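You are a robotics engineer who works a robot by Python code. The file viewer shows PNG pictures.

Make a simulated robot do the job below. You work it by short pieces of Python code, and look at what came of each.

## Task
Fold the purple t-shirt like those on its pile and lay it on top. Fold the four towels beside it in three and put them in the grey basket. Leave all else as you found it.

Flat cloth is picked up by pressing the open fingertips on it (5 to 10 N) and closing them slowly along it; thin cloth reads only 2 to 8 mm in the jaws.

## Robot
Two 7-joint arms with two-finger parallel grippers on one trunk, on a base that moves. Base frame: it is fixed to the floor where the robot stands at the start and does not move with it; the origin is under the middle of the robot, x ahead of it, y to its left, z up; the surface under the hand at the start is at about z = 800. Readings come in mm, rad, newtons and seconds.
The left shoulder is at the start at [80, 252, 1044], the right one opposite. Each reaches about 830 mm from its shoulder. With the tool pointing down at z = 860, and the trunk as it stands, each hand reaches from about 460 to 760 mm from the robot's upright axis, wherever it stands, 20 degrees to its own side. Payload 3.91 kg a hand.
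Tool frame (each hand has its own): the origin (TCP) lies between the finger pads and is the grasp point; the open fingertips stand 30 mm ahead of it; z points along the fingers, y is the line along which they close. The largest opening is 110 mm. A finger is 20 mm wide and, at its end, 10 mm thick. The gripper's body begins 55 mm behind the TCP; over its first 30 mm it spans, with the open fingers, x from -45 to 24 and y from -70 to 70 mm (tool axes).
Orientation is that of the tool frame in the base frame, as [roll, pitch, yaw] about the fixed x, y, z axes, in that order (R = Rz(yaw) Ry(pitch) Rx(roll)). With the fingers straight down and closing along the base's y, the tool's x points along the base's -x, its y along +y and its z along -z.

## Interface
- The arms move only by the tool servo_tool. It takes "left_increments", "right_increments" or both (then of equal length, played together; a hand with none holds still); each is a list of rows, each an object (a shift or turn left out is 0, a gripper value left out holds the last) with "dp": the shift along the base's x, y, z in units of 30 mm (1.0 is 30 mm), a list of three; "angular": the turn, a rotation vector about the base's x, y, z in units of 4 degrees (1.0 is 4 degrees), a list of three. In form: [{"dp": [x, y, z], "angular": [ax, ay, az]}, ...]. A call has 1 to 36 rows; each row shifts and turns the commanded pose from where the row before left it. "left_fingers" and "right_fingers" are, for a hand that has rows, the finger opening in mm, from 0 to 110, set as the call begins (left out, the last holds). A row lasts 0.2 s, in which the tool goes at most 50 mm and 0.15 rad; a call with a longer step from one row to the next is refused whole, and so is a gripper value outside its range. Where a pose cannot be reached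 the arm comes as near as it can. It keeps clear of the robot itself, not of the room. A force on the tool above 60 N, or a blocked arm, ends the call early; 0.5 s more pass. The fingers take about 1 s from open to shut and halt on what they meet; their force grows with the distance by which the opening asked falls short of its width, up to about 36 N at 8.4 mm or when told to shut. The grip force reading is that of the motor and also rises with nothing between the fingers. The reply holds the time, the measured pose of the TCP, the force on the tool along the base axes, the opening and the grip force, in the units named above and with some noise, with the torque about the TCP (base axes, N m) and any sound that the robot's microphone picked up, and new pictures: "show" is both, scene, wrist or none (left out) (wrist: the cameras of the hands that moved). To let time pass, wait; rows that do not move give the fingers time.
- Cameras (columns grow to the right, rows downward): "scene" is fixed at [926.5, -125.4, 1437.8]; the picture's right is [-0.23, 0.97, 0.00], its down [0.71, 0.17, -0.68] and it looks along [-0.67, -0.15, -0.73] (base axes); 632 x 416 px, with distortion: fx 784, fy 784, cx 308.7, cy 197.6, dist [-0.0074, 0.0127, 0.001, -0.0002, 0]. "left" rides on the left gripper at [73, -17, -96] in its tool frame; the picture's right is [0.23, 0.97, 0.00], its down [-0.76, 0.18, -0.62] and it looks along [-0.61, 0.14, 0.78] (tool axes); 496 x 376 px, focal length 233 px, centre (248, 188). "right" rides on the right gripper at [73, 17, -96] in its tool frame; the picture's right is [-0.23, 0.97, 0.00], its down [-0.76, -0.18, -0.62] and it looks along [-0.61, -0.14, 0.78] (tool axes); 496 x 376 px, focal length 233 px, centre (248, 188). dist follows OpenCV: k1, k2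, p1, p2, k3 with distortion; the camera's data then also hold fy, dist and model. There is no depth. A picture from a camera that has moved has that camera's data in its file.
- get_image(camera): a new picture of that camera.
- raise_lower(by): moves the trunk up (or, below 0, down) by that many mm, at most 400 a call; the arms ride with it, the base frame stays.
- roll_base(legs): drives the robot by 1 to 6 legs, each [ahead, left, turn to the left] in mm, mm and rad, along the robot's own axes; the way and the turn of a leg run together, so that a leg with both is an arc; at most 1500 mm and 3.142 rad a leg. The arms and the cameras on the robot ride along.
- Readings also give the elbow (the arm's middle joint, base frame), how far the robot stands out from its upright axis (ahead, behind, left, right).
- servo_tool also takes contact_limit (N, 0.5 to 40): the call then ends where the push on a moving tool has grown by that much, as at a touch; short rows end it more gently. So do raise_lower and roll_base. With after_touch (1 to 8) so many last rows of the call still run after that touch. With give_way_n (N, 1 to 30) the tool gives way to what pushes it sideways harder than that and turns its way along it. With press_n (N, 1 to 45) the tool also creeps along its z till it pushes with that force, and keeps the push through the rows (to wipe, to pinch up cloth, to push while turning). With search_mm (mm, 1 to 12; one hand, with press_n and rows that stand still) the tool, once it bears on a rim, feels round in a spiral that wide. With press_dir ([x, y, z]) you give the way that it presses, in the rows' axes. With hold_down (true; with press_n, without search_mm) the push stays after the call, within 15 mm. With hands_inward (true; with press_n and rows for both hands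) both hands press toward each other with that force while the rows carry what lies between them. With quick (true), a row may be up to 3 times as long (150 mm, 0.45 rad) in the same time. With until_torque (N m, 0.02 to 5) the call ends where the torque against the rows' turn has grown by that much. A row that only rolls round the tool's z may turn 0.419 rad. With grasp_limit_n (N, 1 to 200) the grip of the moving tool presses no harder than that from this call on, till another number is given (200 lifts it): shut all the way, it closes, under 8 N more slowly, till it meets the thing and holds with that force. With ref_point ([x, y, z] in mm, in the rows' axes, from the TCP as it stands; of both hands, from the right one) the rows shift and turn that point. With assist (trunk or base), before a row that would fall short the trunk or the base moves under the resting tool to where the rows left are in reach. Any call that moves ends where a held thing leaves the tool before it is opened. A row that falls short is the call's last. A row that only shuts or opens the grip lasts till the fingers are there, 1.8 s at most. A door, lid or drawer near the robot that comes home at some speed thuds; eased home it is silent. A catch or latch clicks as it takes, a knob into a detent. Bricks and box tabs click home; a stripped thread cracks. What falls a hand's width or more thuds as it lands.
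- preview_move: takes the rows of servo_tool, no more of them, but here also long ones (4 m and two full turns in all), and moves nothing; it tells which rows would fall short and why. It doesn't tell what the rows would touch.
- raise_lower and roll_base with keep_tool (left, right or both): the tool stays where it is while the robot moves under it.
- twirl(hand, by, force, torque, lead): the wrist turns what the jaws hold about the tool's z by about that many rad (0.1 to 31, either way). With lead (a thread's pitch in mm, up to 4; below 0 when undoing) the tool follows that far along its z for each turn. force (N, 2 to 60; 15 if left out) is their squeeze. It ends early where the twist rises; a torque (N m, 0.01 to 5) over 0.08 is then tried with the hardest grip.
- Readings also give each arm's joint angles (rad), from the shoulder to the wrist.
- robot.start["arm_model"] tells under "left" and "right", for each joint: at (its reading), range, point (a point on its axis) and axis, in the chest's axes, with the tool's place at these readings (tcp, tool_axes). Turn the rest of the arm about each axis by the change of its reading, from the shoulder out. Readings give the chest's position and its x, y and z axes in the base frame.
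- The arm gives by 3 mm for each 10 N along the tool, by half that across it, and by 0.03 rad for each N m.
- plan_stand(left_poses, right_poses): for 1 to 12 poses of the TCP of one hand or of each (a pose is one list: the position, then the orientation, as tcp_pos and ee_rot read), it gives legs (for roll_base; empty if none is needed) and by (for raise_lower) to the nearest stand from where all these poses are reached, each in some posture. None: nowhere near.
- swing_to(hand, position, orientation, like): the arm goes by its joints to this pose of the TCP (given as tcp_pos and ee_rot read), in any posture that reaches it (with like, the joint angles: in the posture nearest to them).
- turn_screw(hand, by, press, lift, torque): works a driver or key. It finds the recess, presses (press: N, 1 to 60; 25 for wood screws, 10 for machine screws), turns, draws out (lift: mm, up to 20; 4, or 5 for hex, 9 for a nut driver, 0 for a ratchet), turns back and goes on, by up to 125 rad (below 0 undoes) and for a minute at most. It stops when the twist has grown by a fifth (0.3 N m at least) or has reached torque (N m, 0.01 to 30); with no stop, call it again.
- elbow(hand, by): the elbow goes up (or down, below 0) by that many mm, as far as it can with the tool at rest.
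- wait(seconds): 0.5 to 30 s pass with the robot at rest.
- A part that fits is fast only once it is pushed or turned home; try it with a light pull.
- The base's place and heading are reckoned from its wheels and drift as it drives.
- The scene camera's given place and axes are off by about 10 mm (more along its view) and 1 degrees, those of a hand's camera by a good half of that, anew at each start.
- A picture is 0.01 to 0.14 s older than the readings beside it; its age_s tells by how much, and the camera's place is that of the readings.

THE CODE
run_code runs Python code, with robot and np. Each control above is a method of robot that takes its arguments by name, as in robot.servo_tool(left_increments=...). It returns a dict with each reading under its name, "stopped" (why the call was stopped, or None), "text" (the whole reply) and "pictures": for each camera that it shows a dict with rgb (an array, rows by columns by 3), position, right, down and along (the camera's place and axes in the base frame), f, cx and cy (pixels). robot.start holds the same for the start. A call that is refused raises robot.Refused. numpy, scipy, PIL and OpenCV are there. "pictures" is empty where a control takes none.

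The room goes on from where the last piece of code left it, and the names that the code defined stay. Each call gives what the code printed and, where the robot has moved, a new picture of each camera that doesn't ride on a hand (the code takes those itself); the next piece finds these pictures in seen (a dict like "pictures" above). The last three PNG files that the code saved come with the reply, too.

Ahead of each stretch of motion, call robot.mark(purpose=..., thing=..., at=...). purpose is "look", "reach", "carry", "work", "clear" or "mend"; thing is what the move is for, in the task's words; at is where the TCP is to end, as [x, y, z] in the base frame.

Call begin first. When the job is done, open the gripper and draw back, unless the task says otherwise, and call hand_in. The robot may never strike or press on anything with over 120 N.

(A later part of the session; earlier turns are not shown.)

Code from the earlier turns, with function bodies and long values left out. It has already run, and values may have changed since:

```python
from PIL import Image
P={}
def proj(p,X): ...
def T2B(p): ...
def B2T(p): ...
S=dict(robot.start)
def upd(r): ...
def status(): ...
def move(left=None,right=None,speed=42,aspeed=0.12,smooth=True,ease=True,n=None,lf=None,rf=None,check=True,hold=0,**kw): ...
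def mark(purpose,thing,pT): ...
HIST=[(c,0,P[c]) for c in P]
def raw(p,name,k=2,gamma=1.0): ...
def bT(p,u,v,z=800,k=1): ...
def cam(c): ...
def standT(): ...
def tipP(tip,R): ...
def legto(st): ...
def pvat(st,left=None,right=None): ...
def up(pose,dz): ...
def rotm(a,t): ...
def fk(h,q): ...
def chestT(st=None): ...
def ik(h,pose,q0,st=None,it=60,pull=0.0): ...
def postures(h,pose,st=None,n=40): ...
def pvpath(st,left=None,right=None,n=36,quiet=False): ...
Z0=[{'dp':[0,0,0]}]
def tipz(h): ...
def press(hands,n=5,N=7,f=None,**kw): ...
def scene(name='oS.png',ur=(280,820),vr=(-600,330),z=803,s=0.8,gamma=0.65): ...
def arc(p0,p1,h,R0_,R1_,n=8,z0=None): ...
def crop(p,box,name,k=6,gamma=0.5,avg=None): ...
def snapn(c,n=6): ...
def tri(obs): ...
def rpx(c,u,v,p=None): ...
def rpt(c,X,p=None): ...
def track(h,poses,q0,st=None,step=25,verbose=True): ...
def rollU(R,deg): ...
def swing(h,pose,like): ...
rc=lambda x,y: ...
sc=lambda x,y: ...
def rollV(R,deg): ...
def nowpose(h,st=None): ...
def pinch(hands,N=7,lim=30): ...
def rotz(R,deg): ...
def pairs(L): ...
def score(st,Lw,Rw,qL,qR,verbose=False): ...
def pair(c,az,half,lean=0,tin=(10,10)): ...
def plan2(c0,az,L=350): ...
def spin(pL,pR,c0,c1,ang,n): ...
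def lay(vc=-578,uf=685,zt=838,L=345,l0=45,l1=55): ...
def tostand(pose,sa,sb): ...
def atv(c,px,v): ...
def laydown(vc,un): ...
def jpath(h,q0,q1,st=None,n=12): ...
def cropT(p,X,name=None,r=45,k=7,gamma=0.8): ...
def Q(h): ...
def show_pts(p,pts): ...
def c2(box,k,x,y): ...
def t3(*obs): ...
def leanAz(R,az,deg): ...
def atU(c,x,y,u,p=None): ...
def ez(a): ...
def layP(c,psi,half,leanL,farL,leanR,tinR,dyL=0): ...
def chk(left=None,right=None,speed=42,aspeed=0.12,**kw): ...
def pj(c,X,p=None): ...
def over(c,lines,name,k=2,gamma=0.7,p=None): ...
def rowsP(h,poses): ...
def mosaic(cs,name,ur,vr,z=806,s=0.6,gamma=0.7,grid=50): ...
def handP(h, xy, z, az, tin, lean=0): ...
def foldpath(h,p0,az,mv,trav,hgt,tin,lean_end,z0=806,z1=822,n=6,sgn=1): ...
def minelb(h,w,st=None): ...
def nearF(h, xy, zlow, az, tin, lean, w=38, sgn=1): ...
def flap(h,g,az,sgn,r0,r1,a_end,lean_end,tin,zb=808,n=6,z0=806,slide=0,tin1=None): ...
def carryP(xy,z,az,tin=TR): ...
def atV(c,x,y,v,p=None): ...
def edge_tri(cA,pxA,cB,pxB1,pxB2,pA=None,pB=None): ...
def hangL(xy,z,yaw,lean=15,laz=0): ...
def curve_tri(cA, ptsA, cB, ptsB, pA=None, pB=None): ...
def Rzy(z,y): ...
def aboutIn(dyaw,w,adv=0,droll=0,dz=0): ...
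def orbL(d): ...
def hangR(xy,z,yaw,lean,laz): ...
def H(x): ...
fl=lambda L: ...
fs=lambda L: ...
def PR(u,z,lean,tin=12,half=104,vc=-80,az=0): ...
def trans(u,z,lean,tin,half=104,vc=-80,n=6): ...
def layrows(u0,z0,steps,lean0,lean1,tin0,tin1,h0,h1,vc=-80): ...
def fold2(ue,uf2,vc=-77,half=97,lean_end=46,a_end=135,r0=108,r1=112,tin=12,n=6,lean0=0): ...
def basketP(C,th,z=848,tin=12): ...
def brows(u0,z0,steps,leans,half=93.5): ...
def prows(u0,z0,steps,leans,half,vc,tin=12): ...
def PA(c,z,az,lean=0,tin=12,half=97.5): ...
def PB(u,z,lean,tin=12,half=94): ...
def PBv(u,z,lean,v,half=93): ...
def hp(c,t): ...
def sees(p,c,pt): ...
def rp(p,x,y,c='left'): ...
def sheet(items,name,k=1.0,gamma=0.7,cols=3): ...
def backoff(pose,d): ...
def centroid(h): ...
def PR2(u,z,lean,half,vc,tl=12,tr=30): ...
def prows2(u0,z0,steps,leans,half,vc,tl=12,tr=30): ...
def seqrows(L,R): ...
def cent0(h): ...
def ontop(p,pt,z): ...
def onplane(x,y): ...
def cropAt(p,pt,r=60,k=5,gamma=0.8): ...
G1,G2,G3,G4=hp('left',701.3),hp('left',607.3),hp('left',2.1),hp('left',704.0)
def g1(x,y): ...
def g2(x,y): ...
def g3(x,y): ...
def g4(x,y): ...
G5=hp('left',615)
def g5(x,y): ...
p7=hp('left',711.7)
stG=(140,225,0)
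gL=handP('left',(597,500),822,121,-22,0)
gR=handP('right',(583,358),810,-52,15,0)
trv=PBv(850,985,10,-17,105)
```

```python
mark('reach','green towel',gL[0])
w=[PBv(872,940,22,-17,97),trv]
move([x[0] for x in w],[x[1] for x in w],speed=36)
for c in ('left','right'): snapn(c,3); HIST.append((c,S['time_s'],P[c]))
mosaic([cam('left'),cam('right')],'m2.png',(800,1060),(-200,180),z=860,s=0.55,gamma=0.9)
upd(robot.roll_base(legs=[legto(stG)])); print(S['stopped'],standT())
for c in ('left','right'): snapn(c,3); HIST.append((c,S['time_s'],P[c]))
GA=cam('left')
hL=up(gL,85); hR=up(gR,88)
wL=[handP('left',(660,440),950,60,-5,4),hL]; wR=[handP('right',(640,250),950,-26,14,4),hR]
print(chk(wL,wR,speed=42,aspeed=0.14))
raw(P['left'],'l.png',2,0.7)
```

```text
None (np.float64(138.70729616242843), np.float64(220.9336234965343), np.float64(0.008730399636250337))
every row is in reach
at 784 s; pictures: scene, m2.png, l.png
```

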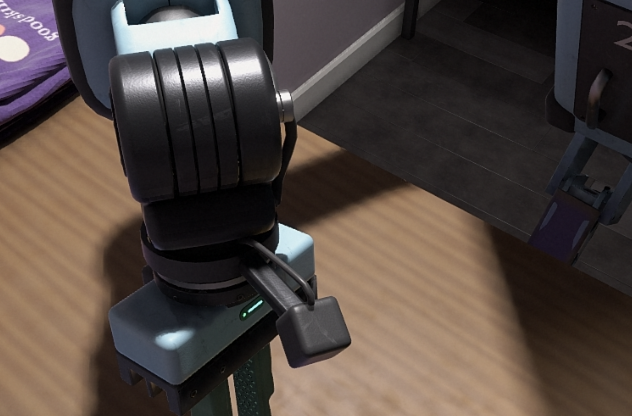

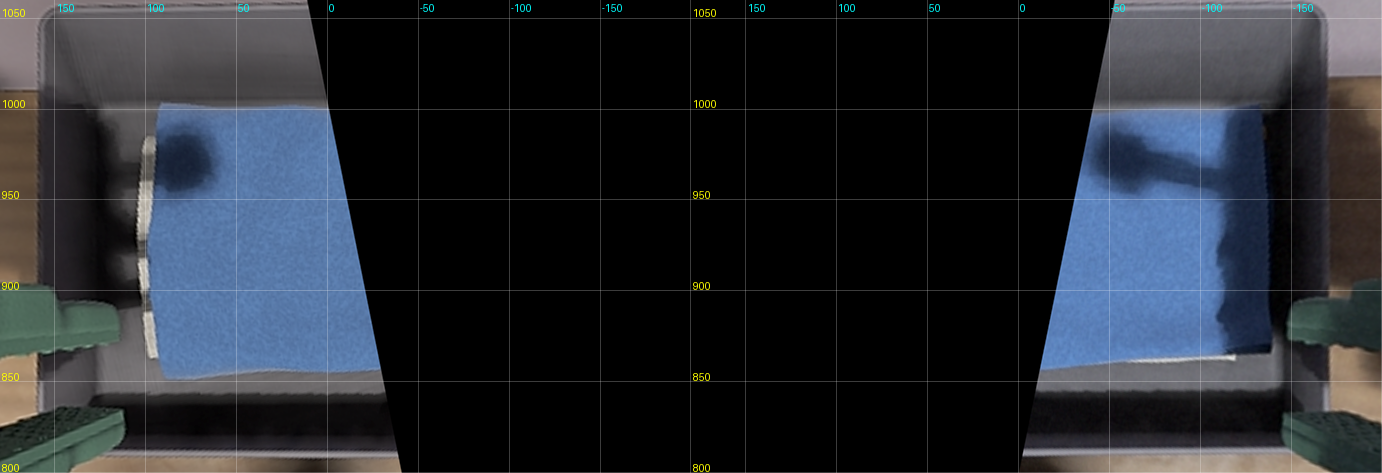

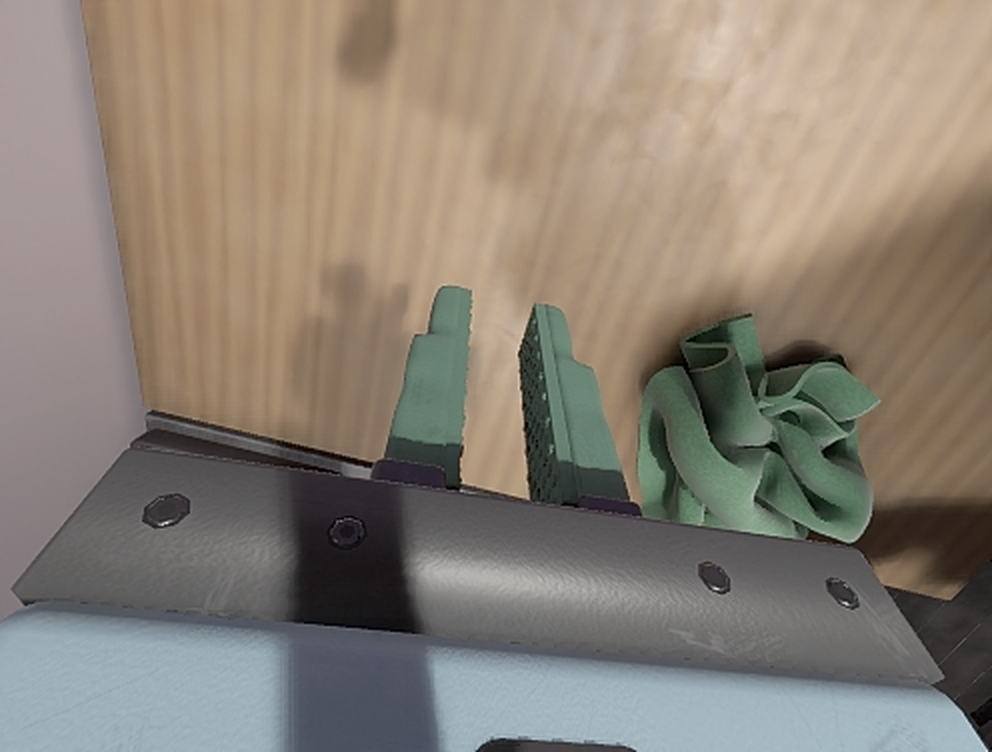

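```python
move(wL,wR,lf=36,rf=18,speed=42,aspeed=0.14)
for c in ('left','right'): snapn(c,4); HIST.append((c,S['time_s'],P[c]))
status()
raw(P['left'],'l.png',2.2,0.7); raw(P['right'],'r.png',2.2,0.7)
mosaic([GA,cam('left'),cam('right')],'m.png',(480,680),(300,560),z=805,s=0.52,gamma=0.7,grid=20)
print(B2T(GA['position']),B2T(cam('left')['position']),B2T(cam('right')['position']))
```

```text
t 788.3 stopped None base [215.3, 147.4, -0.41] trunk [-407.0, 108.0] out [590.0, 290.0, 570.0, 310.0]
left T [607.1 505.3 934.8] F [ 0.1 -0.3 -0.3] w 36.3 g 0.0 q [2.023, 0.93, -1.663, 1.665, -1.215, 1.595, 1.262] elb [ 422.  724. 1140.]
right T [577.  352.7 926.7] F [-0.2  0.  -0.2] w 19.7 g 0.0 q [2.04, -0.044, -1.684, 1.6, -1.784, 1.316, 1.026] elb [ 532.   16. 1145.]
[ 740.42764347  275.76671391 1128.70092794] [688.84548302 578.43766578 997.63325507] [ 624.75212778  363.42528599 1036.10734838]
at 788 s; pictures: scene, l.png, r.png, m.png
```

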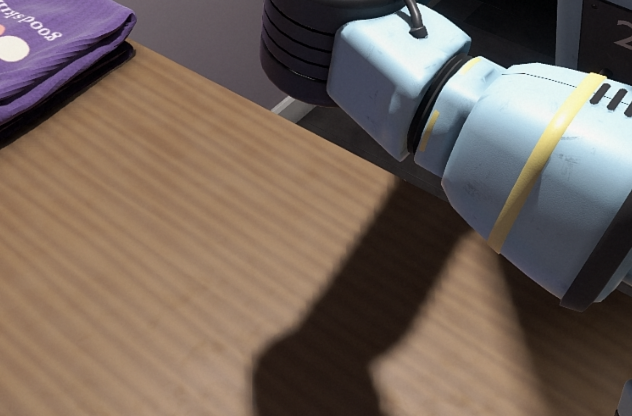

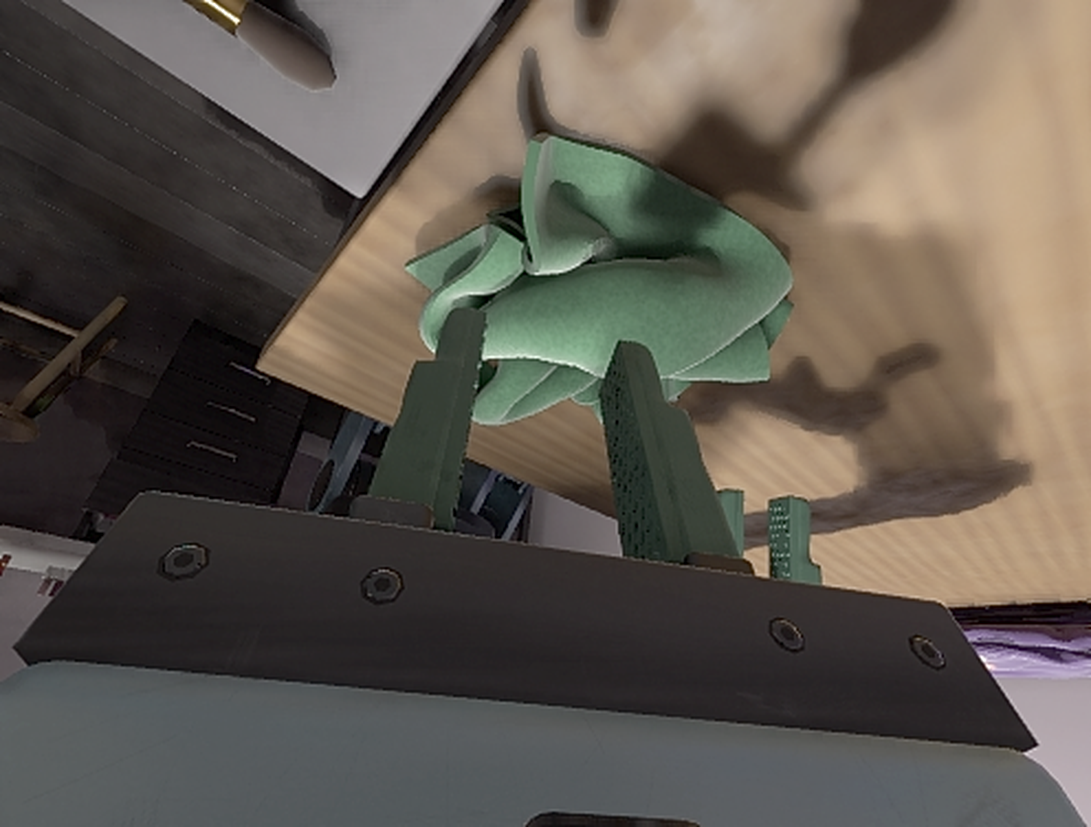

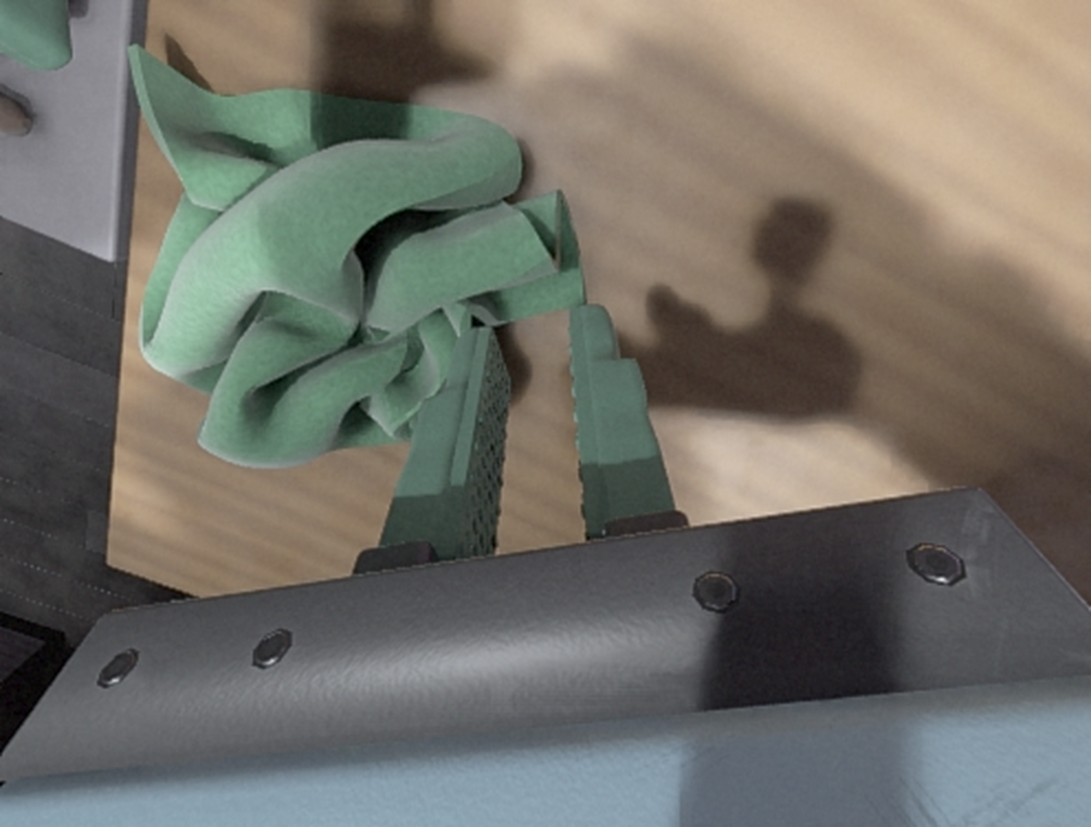

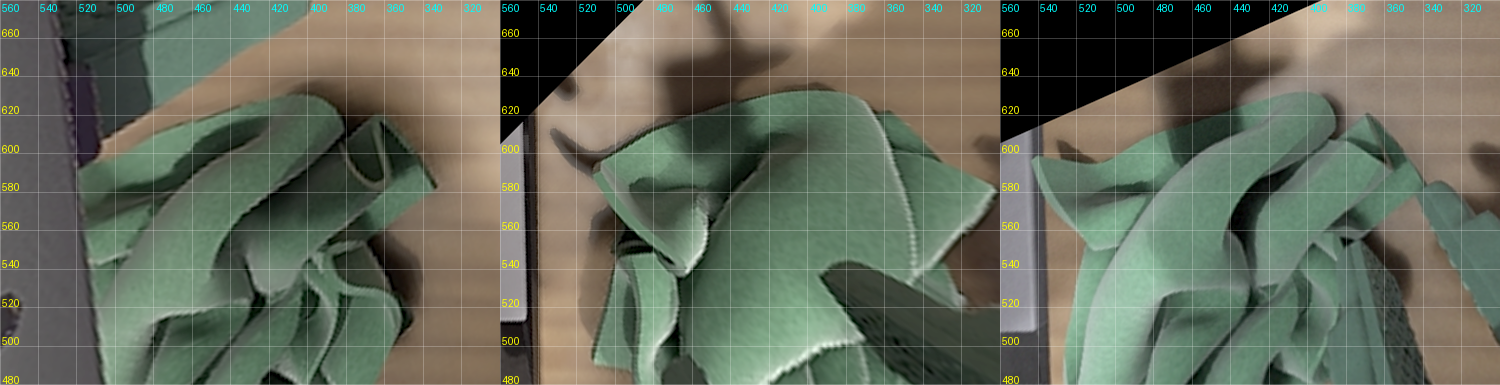

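```python
def rl(x,y): return rpx('left',x/2.2-.3,y/2.2-.3)
def rr(x,y): return rpx('right',x/2.2-.3,y/2.2-.3)
def ra(x,y): return rpx('left',x/2-.25,y/2-.25,GA)
print('K4',tri([rl(531,143),rr(132,47)]),'edge',tri([rl(531,272),rr(190,201)]))
print(curve_tri('right',[(x/2.2,y/2.2) for x,y in [(140,90),(155,130),(172,165)]],'left',[(x/2.2,y/2.2) for x,y in [(531,143),(526,180),(525,220),(530,270)]]))
print(curve_tri('right',[(x/2.2,y/2.2) for x,y in [(160,60),(190,80),(220,95),(280,90),(380,100)]],'left',[(x/2.2,y/2.2) for x,y in [(531,143),(545,135),(570,140),(620,152),(700,192),(770,235)]]))
print('K1',tri([rr(586,302),ra(751,315)]),bT(cam('right'),586,302,804,2.2),bT(cam('right'),563,192,806,2.2),bT(cam('right'),495,326,806,2.2))
print('roll',tri([rr(557,272),ra(736,350)]),tri([rr(557,272),rl(770,381)]))
crop(P['right'],(170,50,310,190),'c.png',7,0.7)
crop(P['left'],(190,30,330,170),'c2.png',6,0.7)
```

```text
K4 (array([601.6, 520.6, 832.2]), [1.0, 1.0]) edge (array([564.4, 487.2, 842.1]), [2.2, 2.2])
[(array([590.1, 510.5, 840.7]), 0.0, 59), (array([580.8, 501. , 845.1]), 0.0, 94), (array([573. , 492.1, 848. ]), 0.0, 117)]
[(array([599.8, 517. , 824.4]), 0.0, 9), (array([596.9, 512.8, 814.2]), 0.0, 24), (array([595.5, 507.3, 804.5]), 0.0, 47), (array([607.1, 486.6, 801.9]), 0.1, 109), (array([620.7, 448.9, 800.4]), 0.0, 154)]
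K1 (array([582.2, 336.4, 800.9]), [2.5, 2.5]) [584.44547961 338.5949099  804.        ] [621.16632854 367.60363431 806.        ] [557.03063155 371.58465256 806.        ]
roll (array([593.1, 355.6, 827. ]), [1.6, 1.6]) (array([600. , 356.4, 843.8]), [3.5, 3.5])
at 788 s; pictures: c.png, c2.png
```

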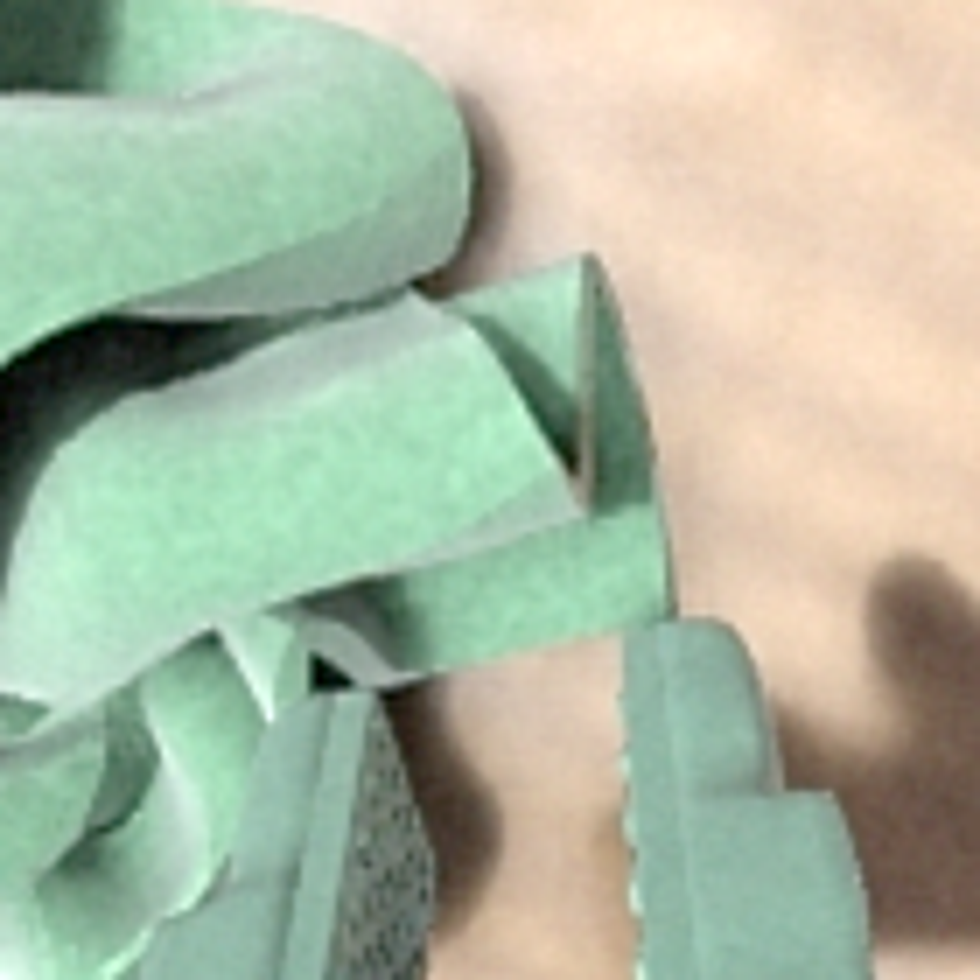

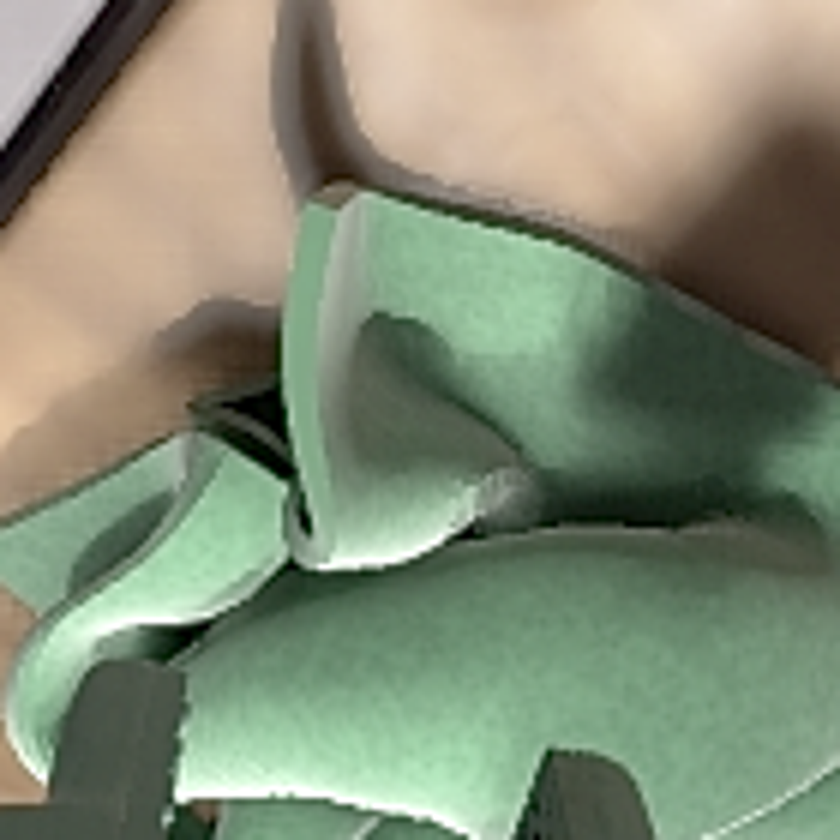

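```python
p6=hp('left',621.9)
print('jar',tri([rpx('left',158,215,p6),rpx('left',420/2.4,566/2.4,G2)]))
gL=handP('left',(588.2,507.2),819,135,-31,0)
gR=handP('right',(581.6,359.2),810,-51,15,-4)
wL=[backoff(gL,45),gL]; wR=[backoff(gR,52),gR]
print(chk(wL,wR,speed=22,aspeed=0.09))
print('left cam at grasp',(gL[0]+B2T(gL[1]@[73,-17,-96])).round(0))
```

```text
jar (array([777.5, 640. , 809. ]), [1.5, 1.5])
every row is in reach
left cam at grasp [666. 609. 889.]
at 788 s; pictures: scene
```

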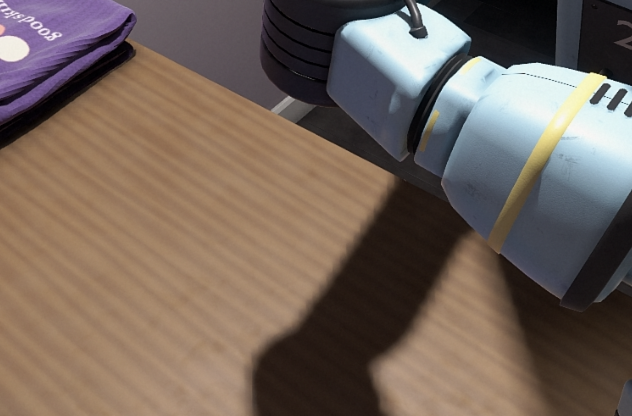

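```python
mark('reach','green towel',gL[0])
move(wL,wR,lf=28,rf=16,speed=22,aspeed=0.09)
for c in ('left','right'): snapn(c,4); HIST.append((c,S['time_s'],P[c]))
status(); print(tipz('left'),tipz('right'))
T0={h:(np.array(S[h+'_contact_force']),np.array(S[h+'_wrist_torque'])) for h in('left','right')}; print(T0)
def two(name,bl=(170,70,330,230),br=(160,70,320,230),g=0.65):
    A=[]
    for c,box in (('left',bl),('right',br)):
        x=P[c]['rgb'][box[1]:box[3],box[0]:box[2]].astype(float); x=(x/np.percentile(x,99.5)).clip(0,1)**g
        A.append(np.array(Image.fromarray((255*x).astype('uint8')).resize((740,740),Image.BICUBIC)))
    Image.fromarray(np.concatenate(A,1)).save(name)
two('c.png')
```

```text
t 790.1 stopped None base [215.3, 147.4, -0.41] trunk [-407.0, 108.0] out [590.0, 290.0, 580.0, 310.0]
left T [599.1 518.6 844.1] F [ 0.2  0.3 -0.1] w 28.1 g 0.0 q [1.82, 0.962, -1.679, 1.546, -1.148, 1.417, 1.274] elb [ 408.  731. 1095.]
right T [576.4 353.1 838.6] F [-0.1 -0.  -0.1] w 15.7 g 0.0 q [1.888, -0.031, -1.785, 1.545, -1.89, 1.148, 0.993] elb [ 528.   12. 1090.]
[588.2678594  507.58235042 818.38434246] [581.11543611 359.67681437 809.70653271]
{'left': (array([ 0.3,  0.2, -0.1]), array([-0.01,  0.06,  0.  ])), 'right': (array([-0.1,  0. , -0.1]), array([ 0.02, -0.02, -0.01]))}
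at 790 s; pictures: scene, c.png
```

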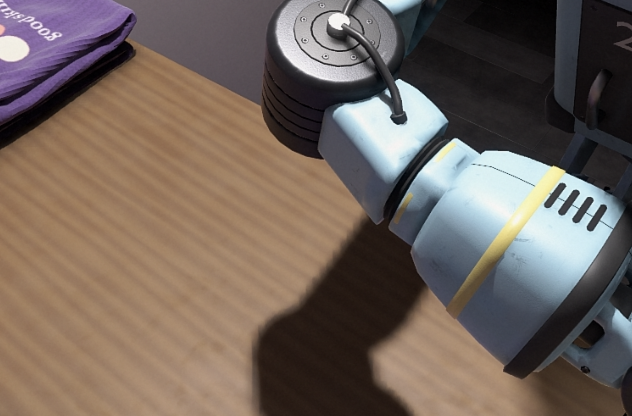

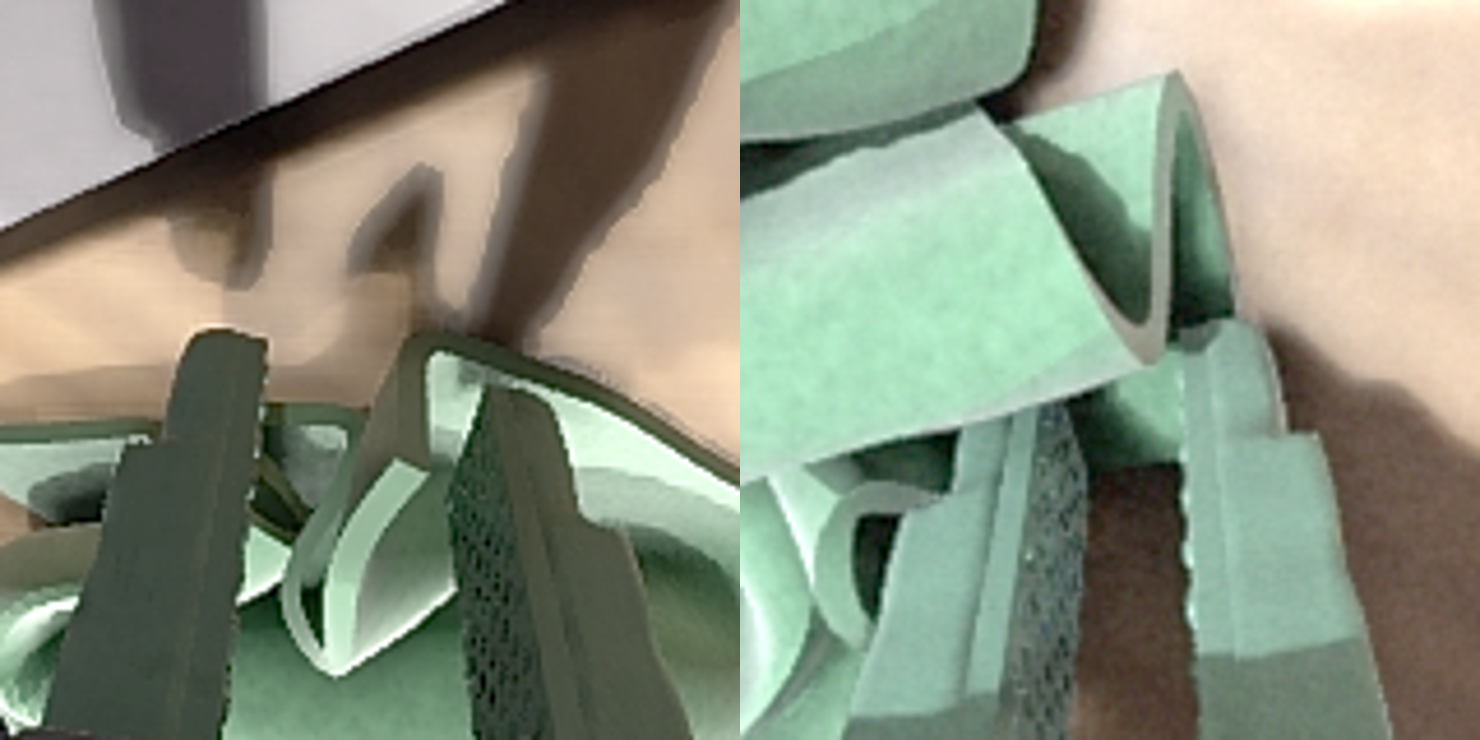

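```python
press(['right'],n=3,N=6); print(cent0('right'))
p0=tipz('right'); d=ez(-51)[:2]
ws=[handP('right',p0[:2]+d*k,p0[2],-51,15,-3.5) for k in (3,7,9,9)]
upd(robot.servo_tool(right_increments=rowsP('right',ws),right_fingers=38,press_n=6,press_dir=[0,0,-1]))
print(tipz('right'),cent0('right'))
for c in ('left','right'): snapn(c,4)
two('c.png')
```

```text
press None [('right', array([581.1, 359.6, 807.1]), array([-0.5, -1. ,  7. ]), 15.7, 0.2)]
('y', np.float64(14.7), 'T', array([  2. , -17.4,   0. ]), 'F', array([-0.5, -1. ,  7.1]))
[585.82729753 353.9614919  807.45976431] ('y', np.float64(25.0), 'T', array([  7.6, -26.1,   0. ]), 'F', array([-1.4,  1.5,  5.8]))
at 792 s; pictures: scene, c.png
```

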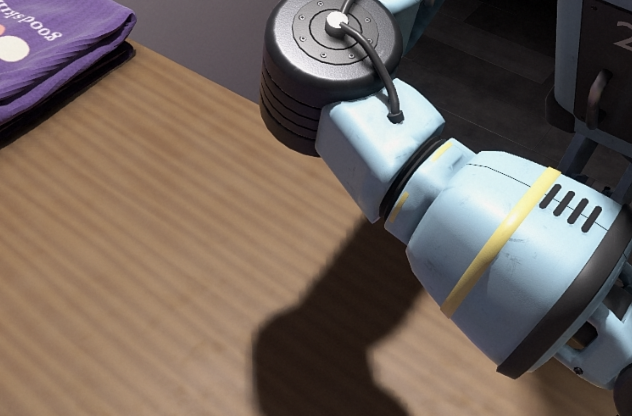

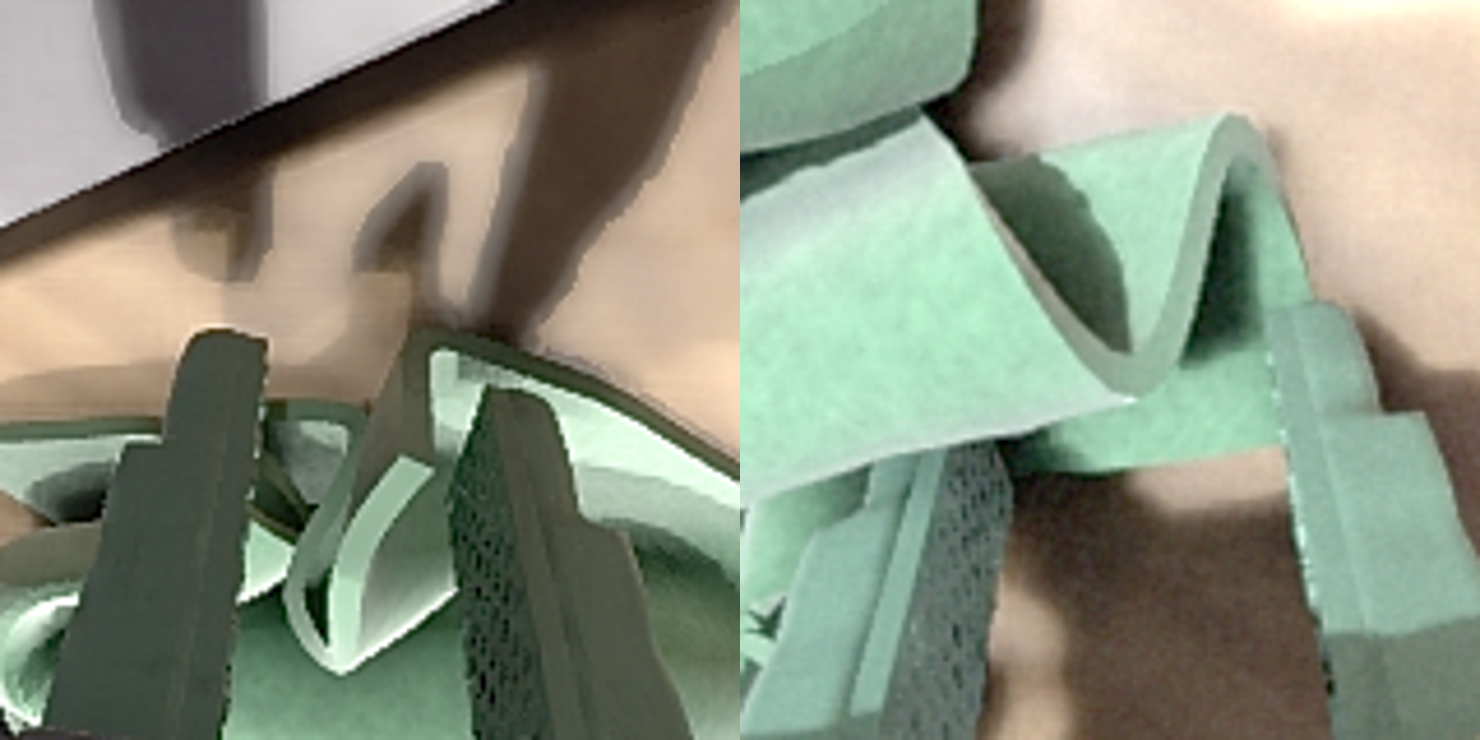

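```python
p0=tipz('right')
g2=handP('right',p0[:2],p0[2],-51,15,-0.8)
upd(robot.servo_tool(right_increments=rowsP('right',[g2,g2,g2]),press_n=8,press_dir=[0,0,-1]))
print(tipz('right'),cent0('right'))
```

```text
[586.62092771 353.48442633 806.54386373] ('y', np.float64(19.8), 'T', array([  2.8, -23.3,   0. ]), 'F', array([-1.1,  1.4,  6.5]))
at 793 s; pictures: scene
```

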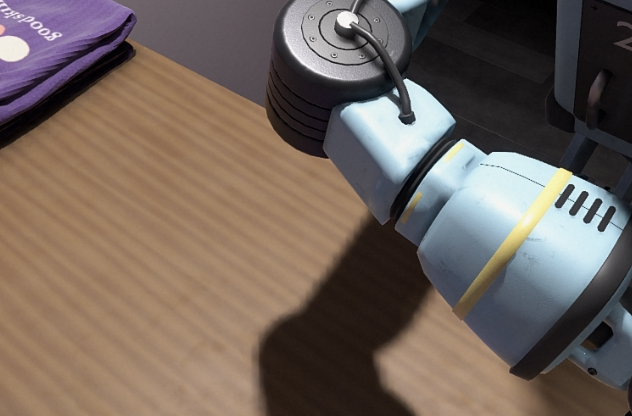

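```python
p0=tipz('right')
g2=handP('right',p0[:2],p0[2],-51,15,0.6)
upd(robot.servo_tool(right_increments=rowsP('right',[g2,g2,g2]),press_n=9,press_dir=[0,0,-1]))
print(tipz('right'),cent0('right'))
snapn('right',3); two('c.png')
```

```text
[586.81195275 353.73137751 806.12646025] ('y', np.float64(1.4), 'T', array([-3.4, -4.5,  0. ]), 'F', array([-1.7, -1.4, 11.4]))
at 794 s; pictures: scene, c.png
```

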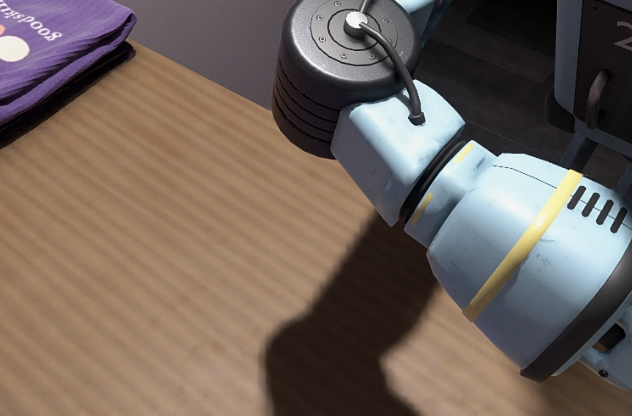

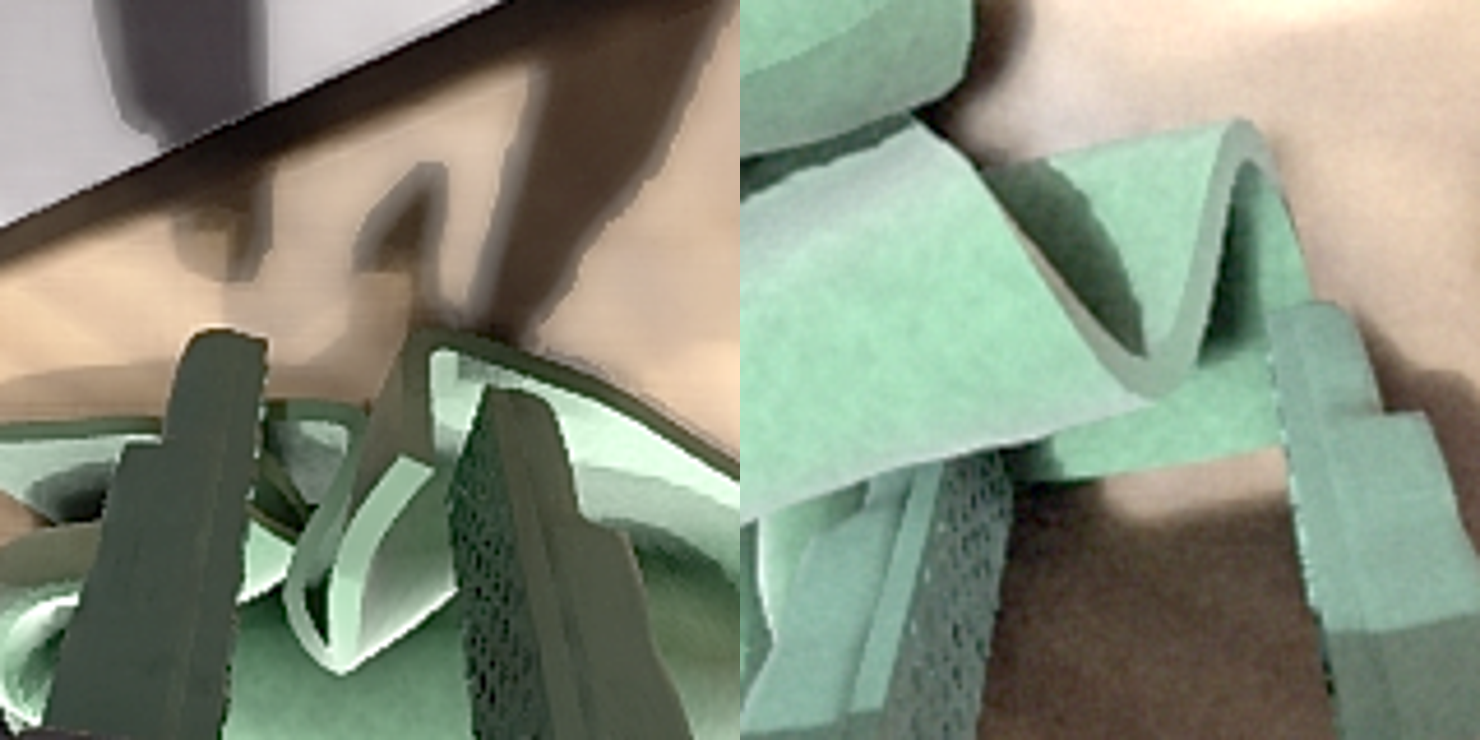

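```python
press(['right'],n=6,N=9,f=0,grasp_limit_n=200)
upd(robot.servo_tool(left_increments=Z0*3,left_fingers=0,grasp_limit_n=200))
status()
for c in ('left','right'): snapn(c,3)
two('c.png')
```

```text
press None [('right', array([586.4, 353.6, 806.2]), array([-1.1, -0.3,  8.5]), 0.0, 2.2)]
t 801.0 stopped None base [215.3, 147.4, -0.41] trunk [-407.0, 108.0] out [590.0, 290.0, 580.0, 310.0]
left T [597.7 518.5 845.3] F [ 0.4  0.1 -0.1] w 2.8 g 35.5 q [1.822, 0.963, -1.677, 1.552, -1.148, 1.417, 1.278] elb [ 408.  731. 1096.]
right T [580.3 349.  835.2] F [-1.  -0.3  8.5] w 0.0 g 2.3 q [1.902, -0.061, -1.813, 1.531, -1.92, 1.194, 1.011] elb [ 527.   21. 1095.]
at 801 s; pictures: scene, c.png
```

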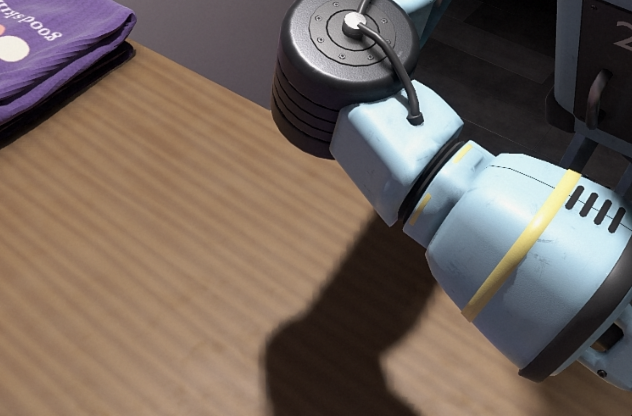

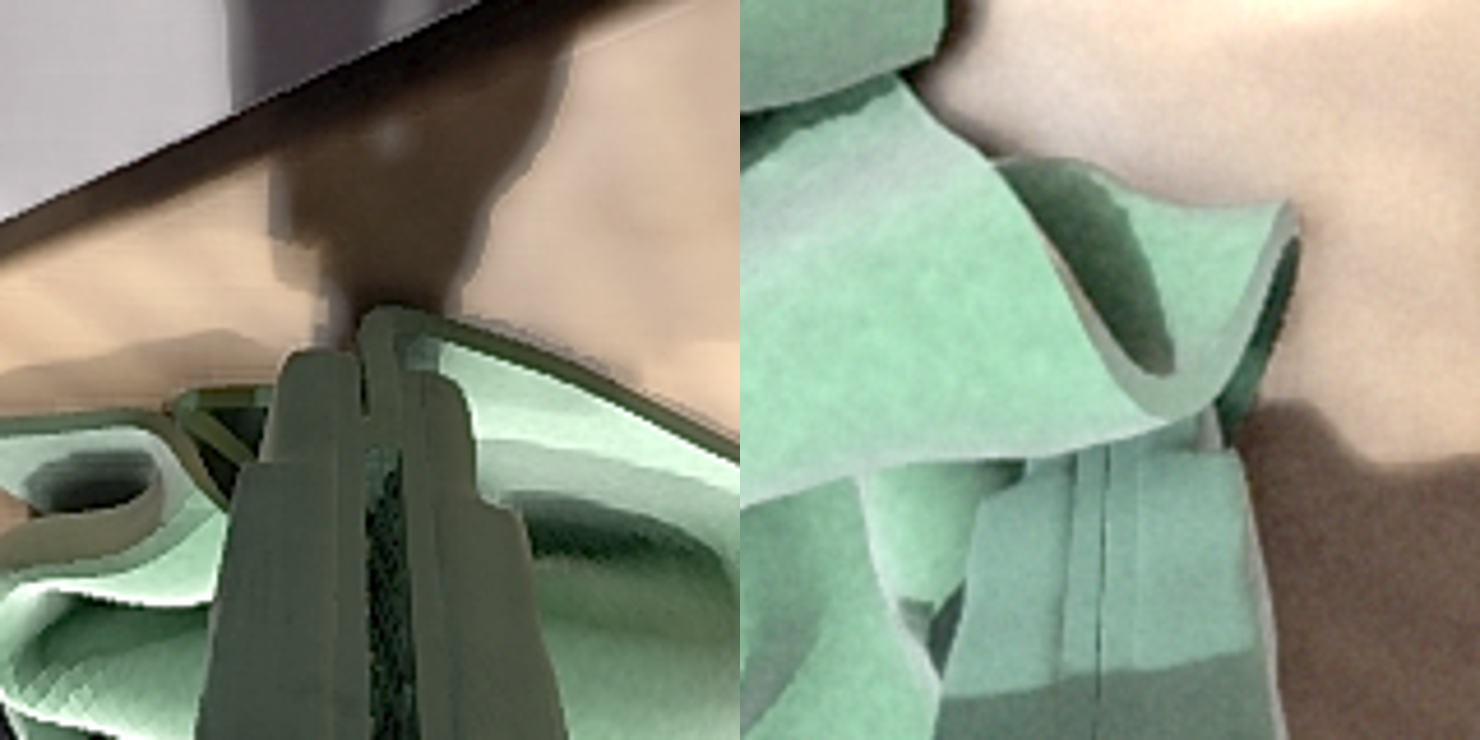

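```python
p0=tipz('right'); d=ez(258)[:2]
ws=[handP('right',p0[:2]+d*k,p0[2],-51,15-k*0.2,-3) for k in (6,16,26,34,38,38)]
mark('mend','green towel',ws[-1][0])
upd(robot.servo_tool(right_increments=rowsP('right',ws),press_n=6,press_dir=[0,0,-1]))
print(tipz('right'),cent0('right'))
snapn('right',4); raw(P['right'],'r.png',2.2,0.7)
mosaic([cam('right')],'m.png',(520,680),(260,440),z=805,s=0.25,gamma=0.7,grid=20)
```

```text
[579.03646243 316.52008742 805.40763599] ('y', np.float64(13.6), 'T', array([ -2.7, -19.7,   0. ]), 'F', array([0.5, 2.1, 5.6]))
at 803 s; pictures: scene, r.png, m.png
```

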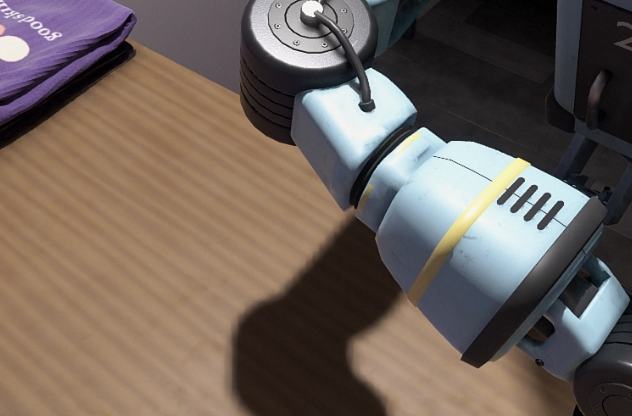

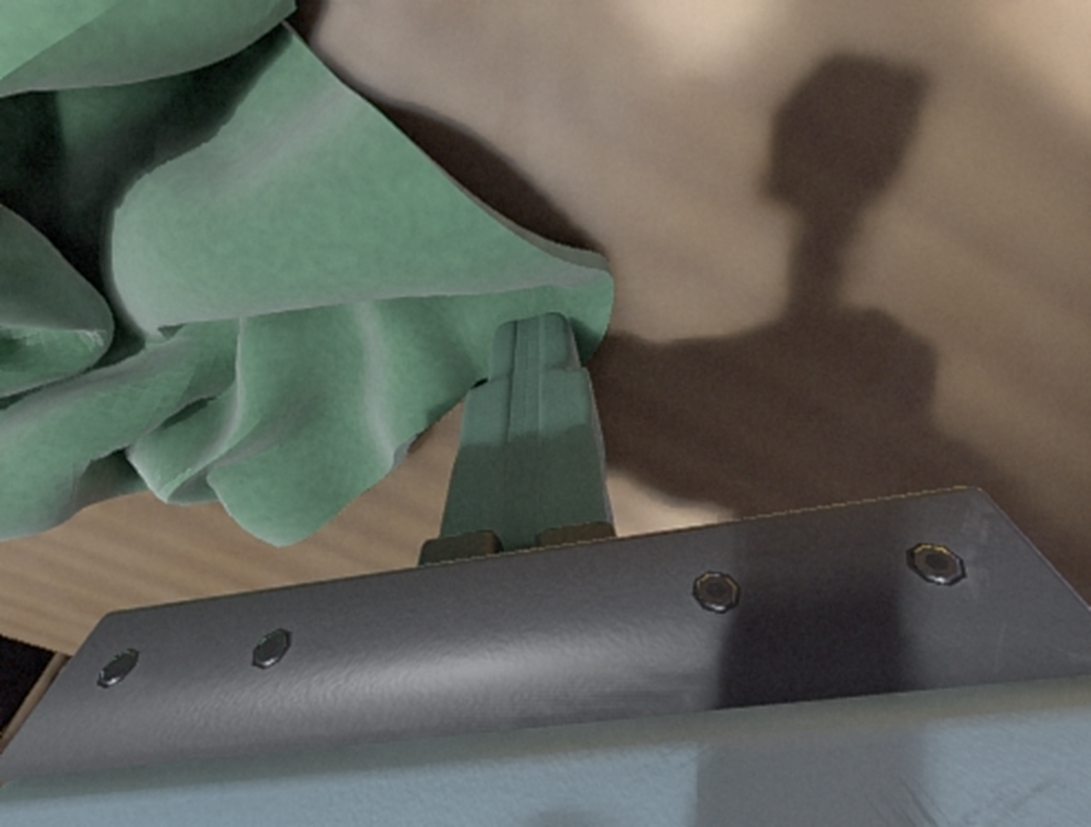

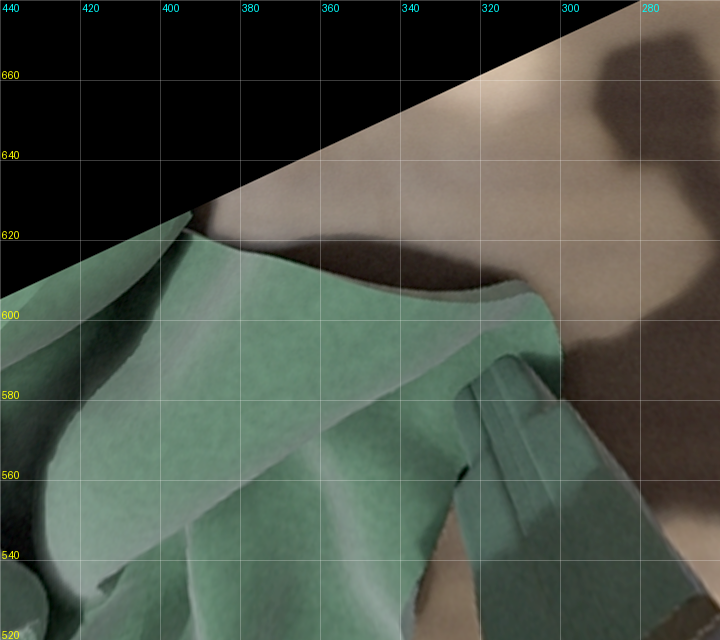

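```python
pR0=cam('right')
w=[handP('right',(578,317),820,-51,8,-1),handP('right',(572,330),838,-51,8,0.5)]
mark('mend','green towel',w[-1][0])
upd(robot.servo_tool(right_increments=rowsP('right',[w[0]])))
upd(robot.servo_tool(right_increments=rowsP('right',[w[1],w[1]]),right_fingers=38))
snapn('right',4); raw(P['right'],'r.png',2.2,0.7)
mosaic([pR0,cam('right')],'m.png',(520,680),(260,440),z=805,s=0.25,gamma=0.7,grid=20)
print(B2T(pR0['position']),B2T(cam('right')['position']))
```

```text
[638.63649804 328.62682757 936.59451484] [625.64433288 347.59255973 971.07010221]
at 804 s; pictures: scene, r.png, m.png
```

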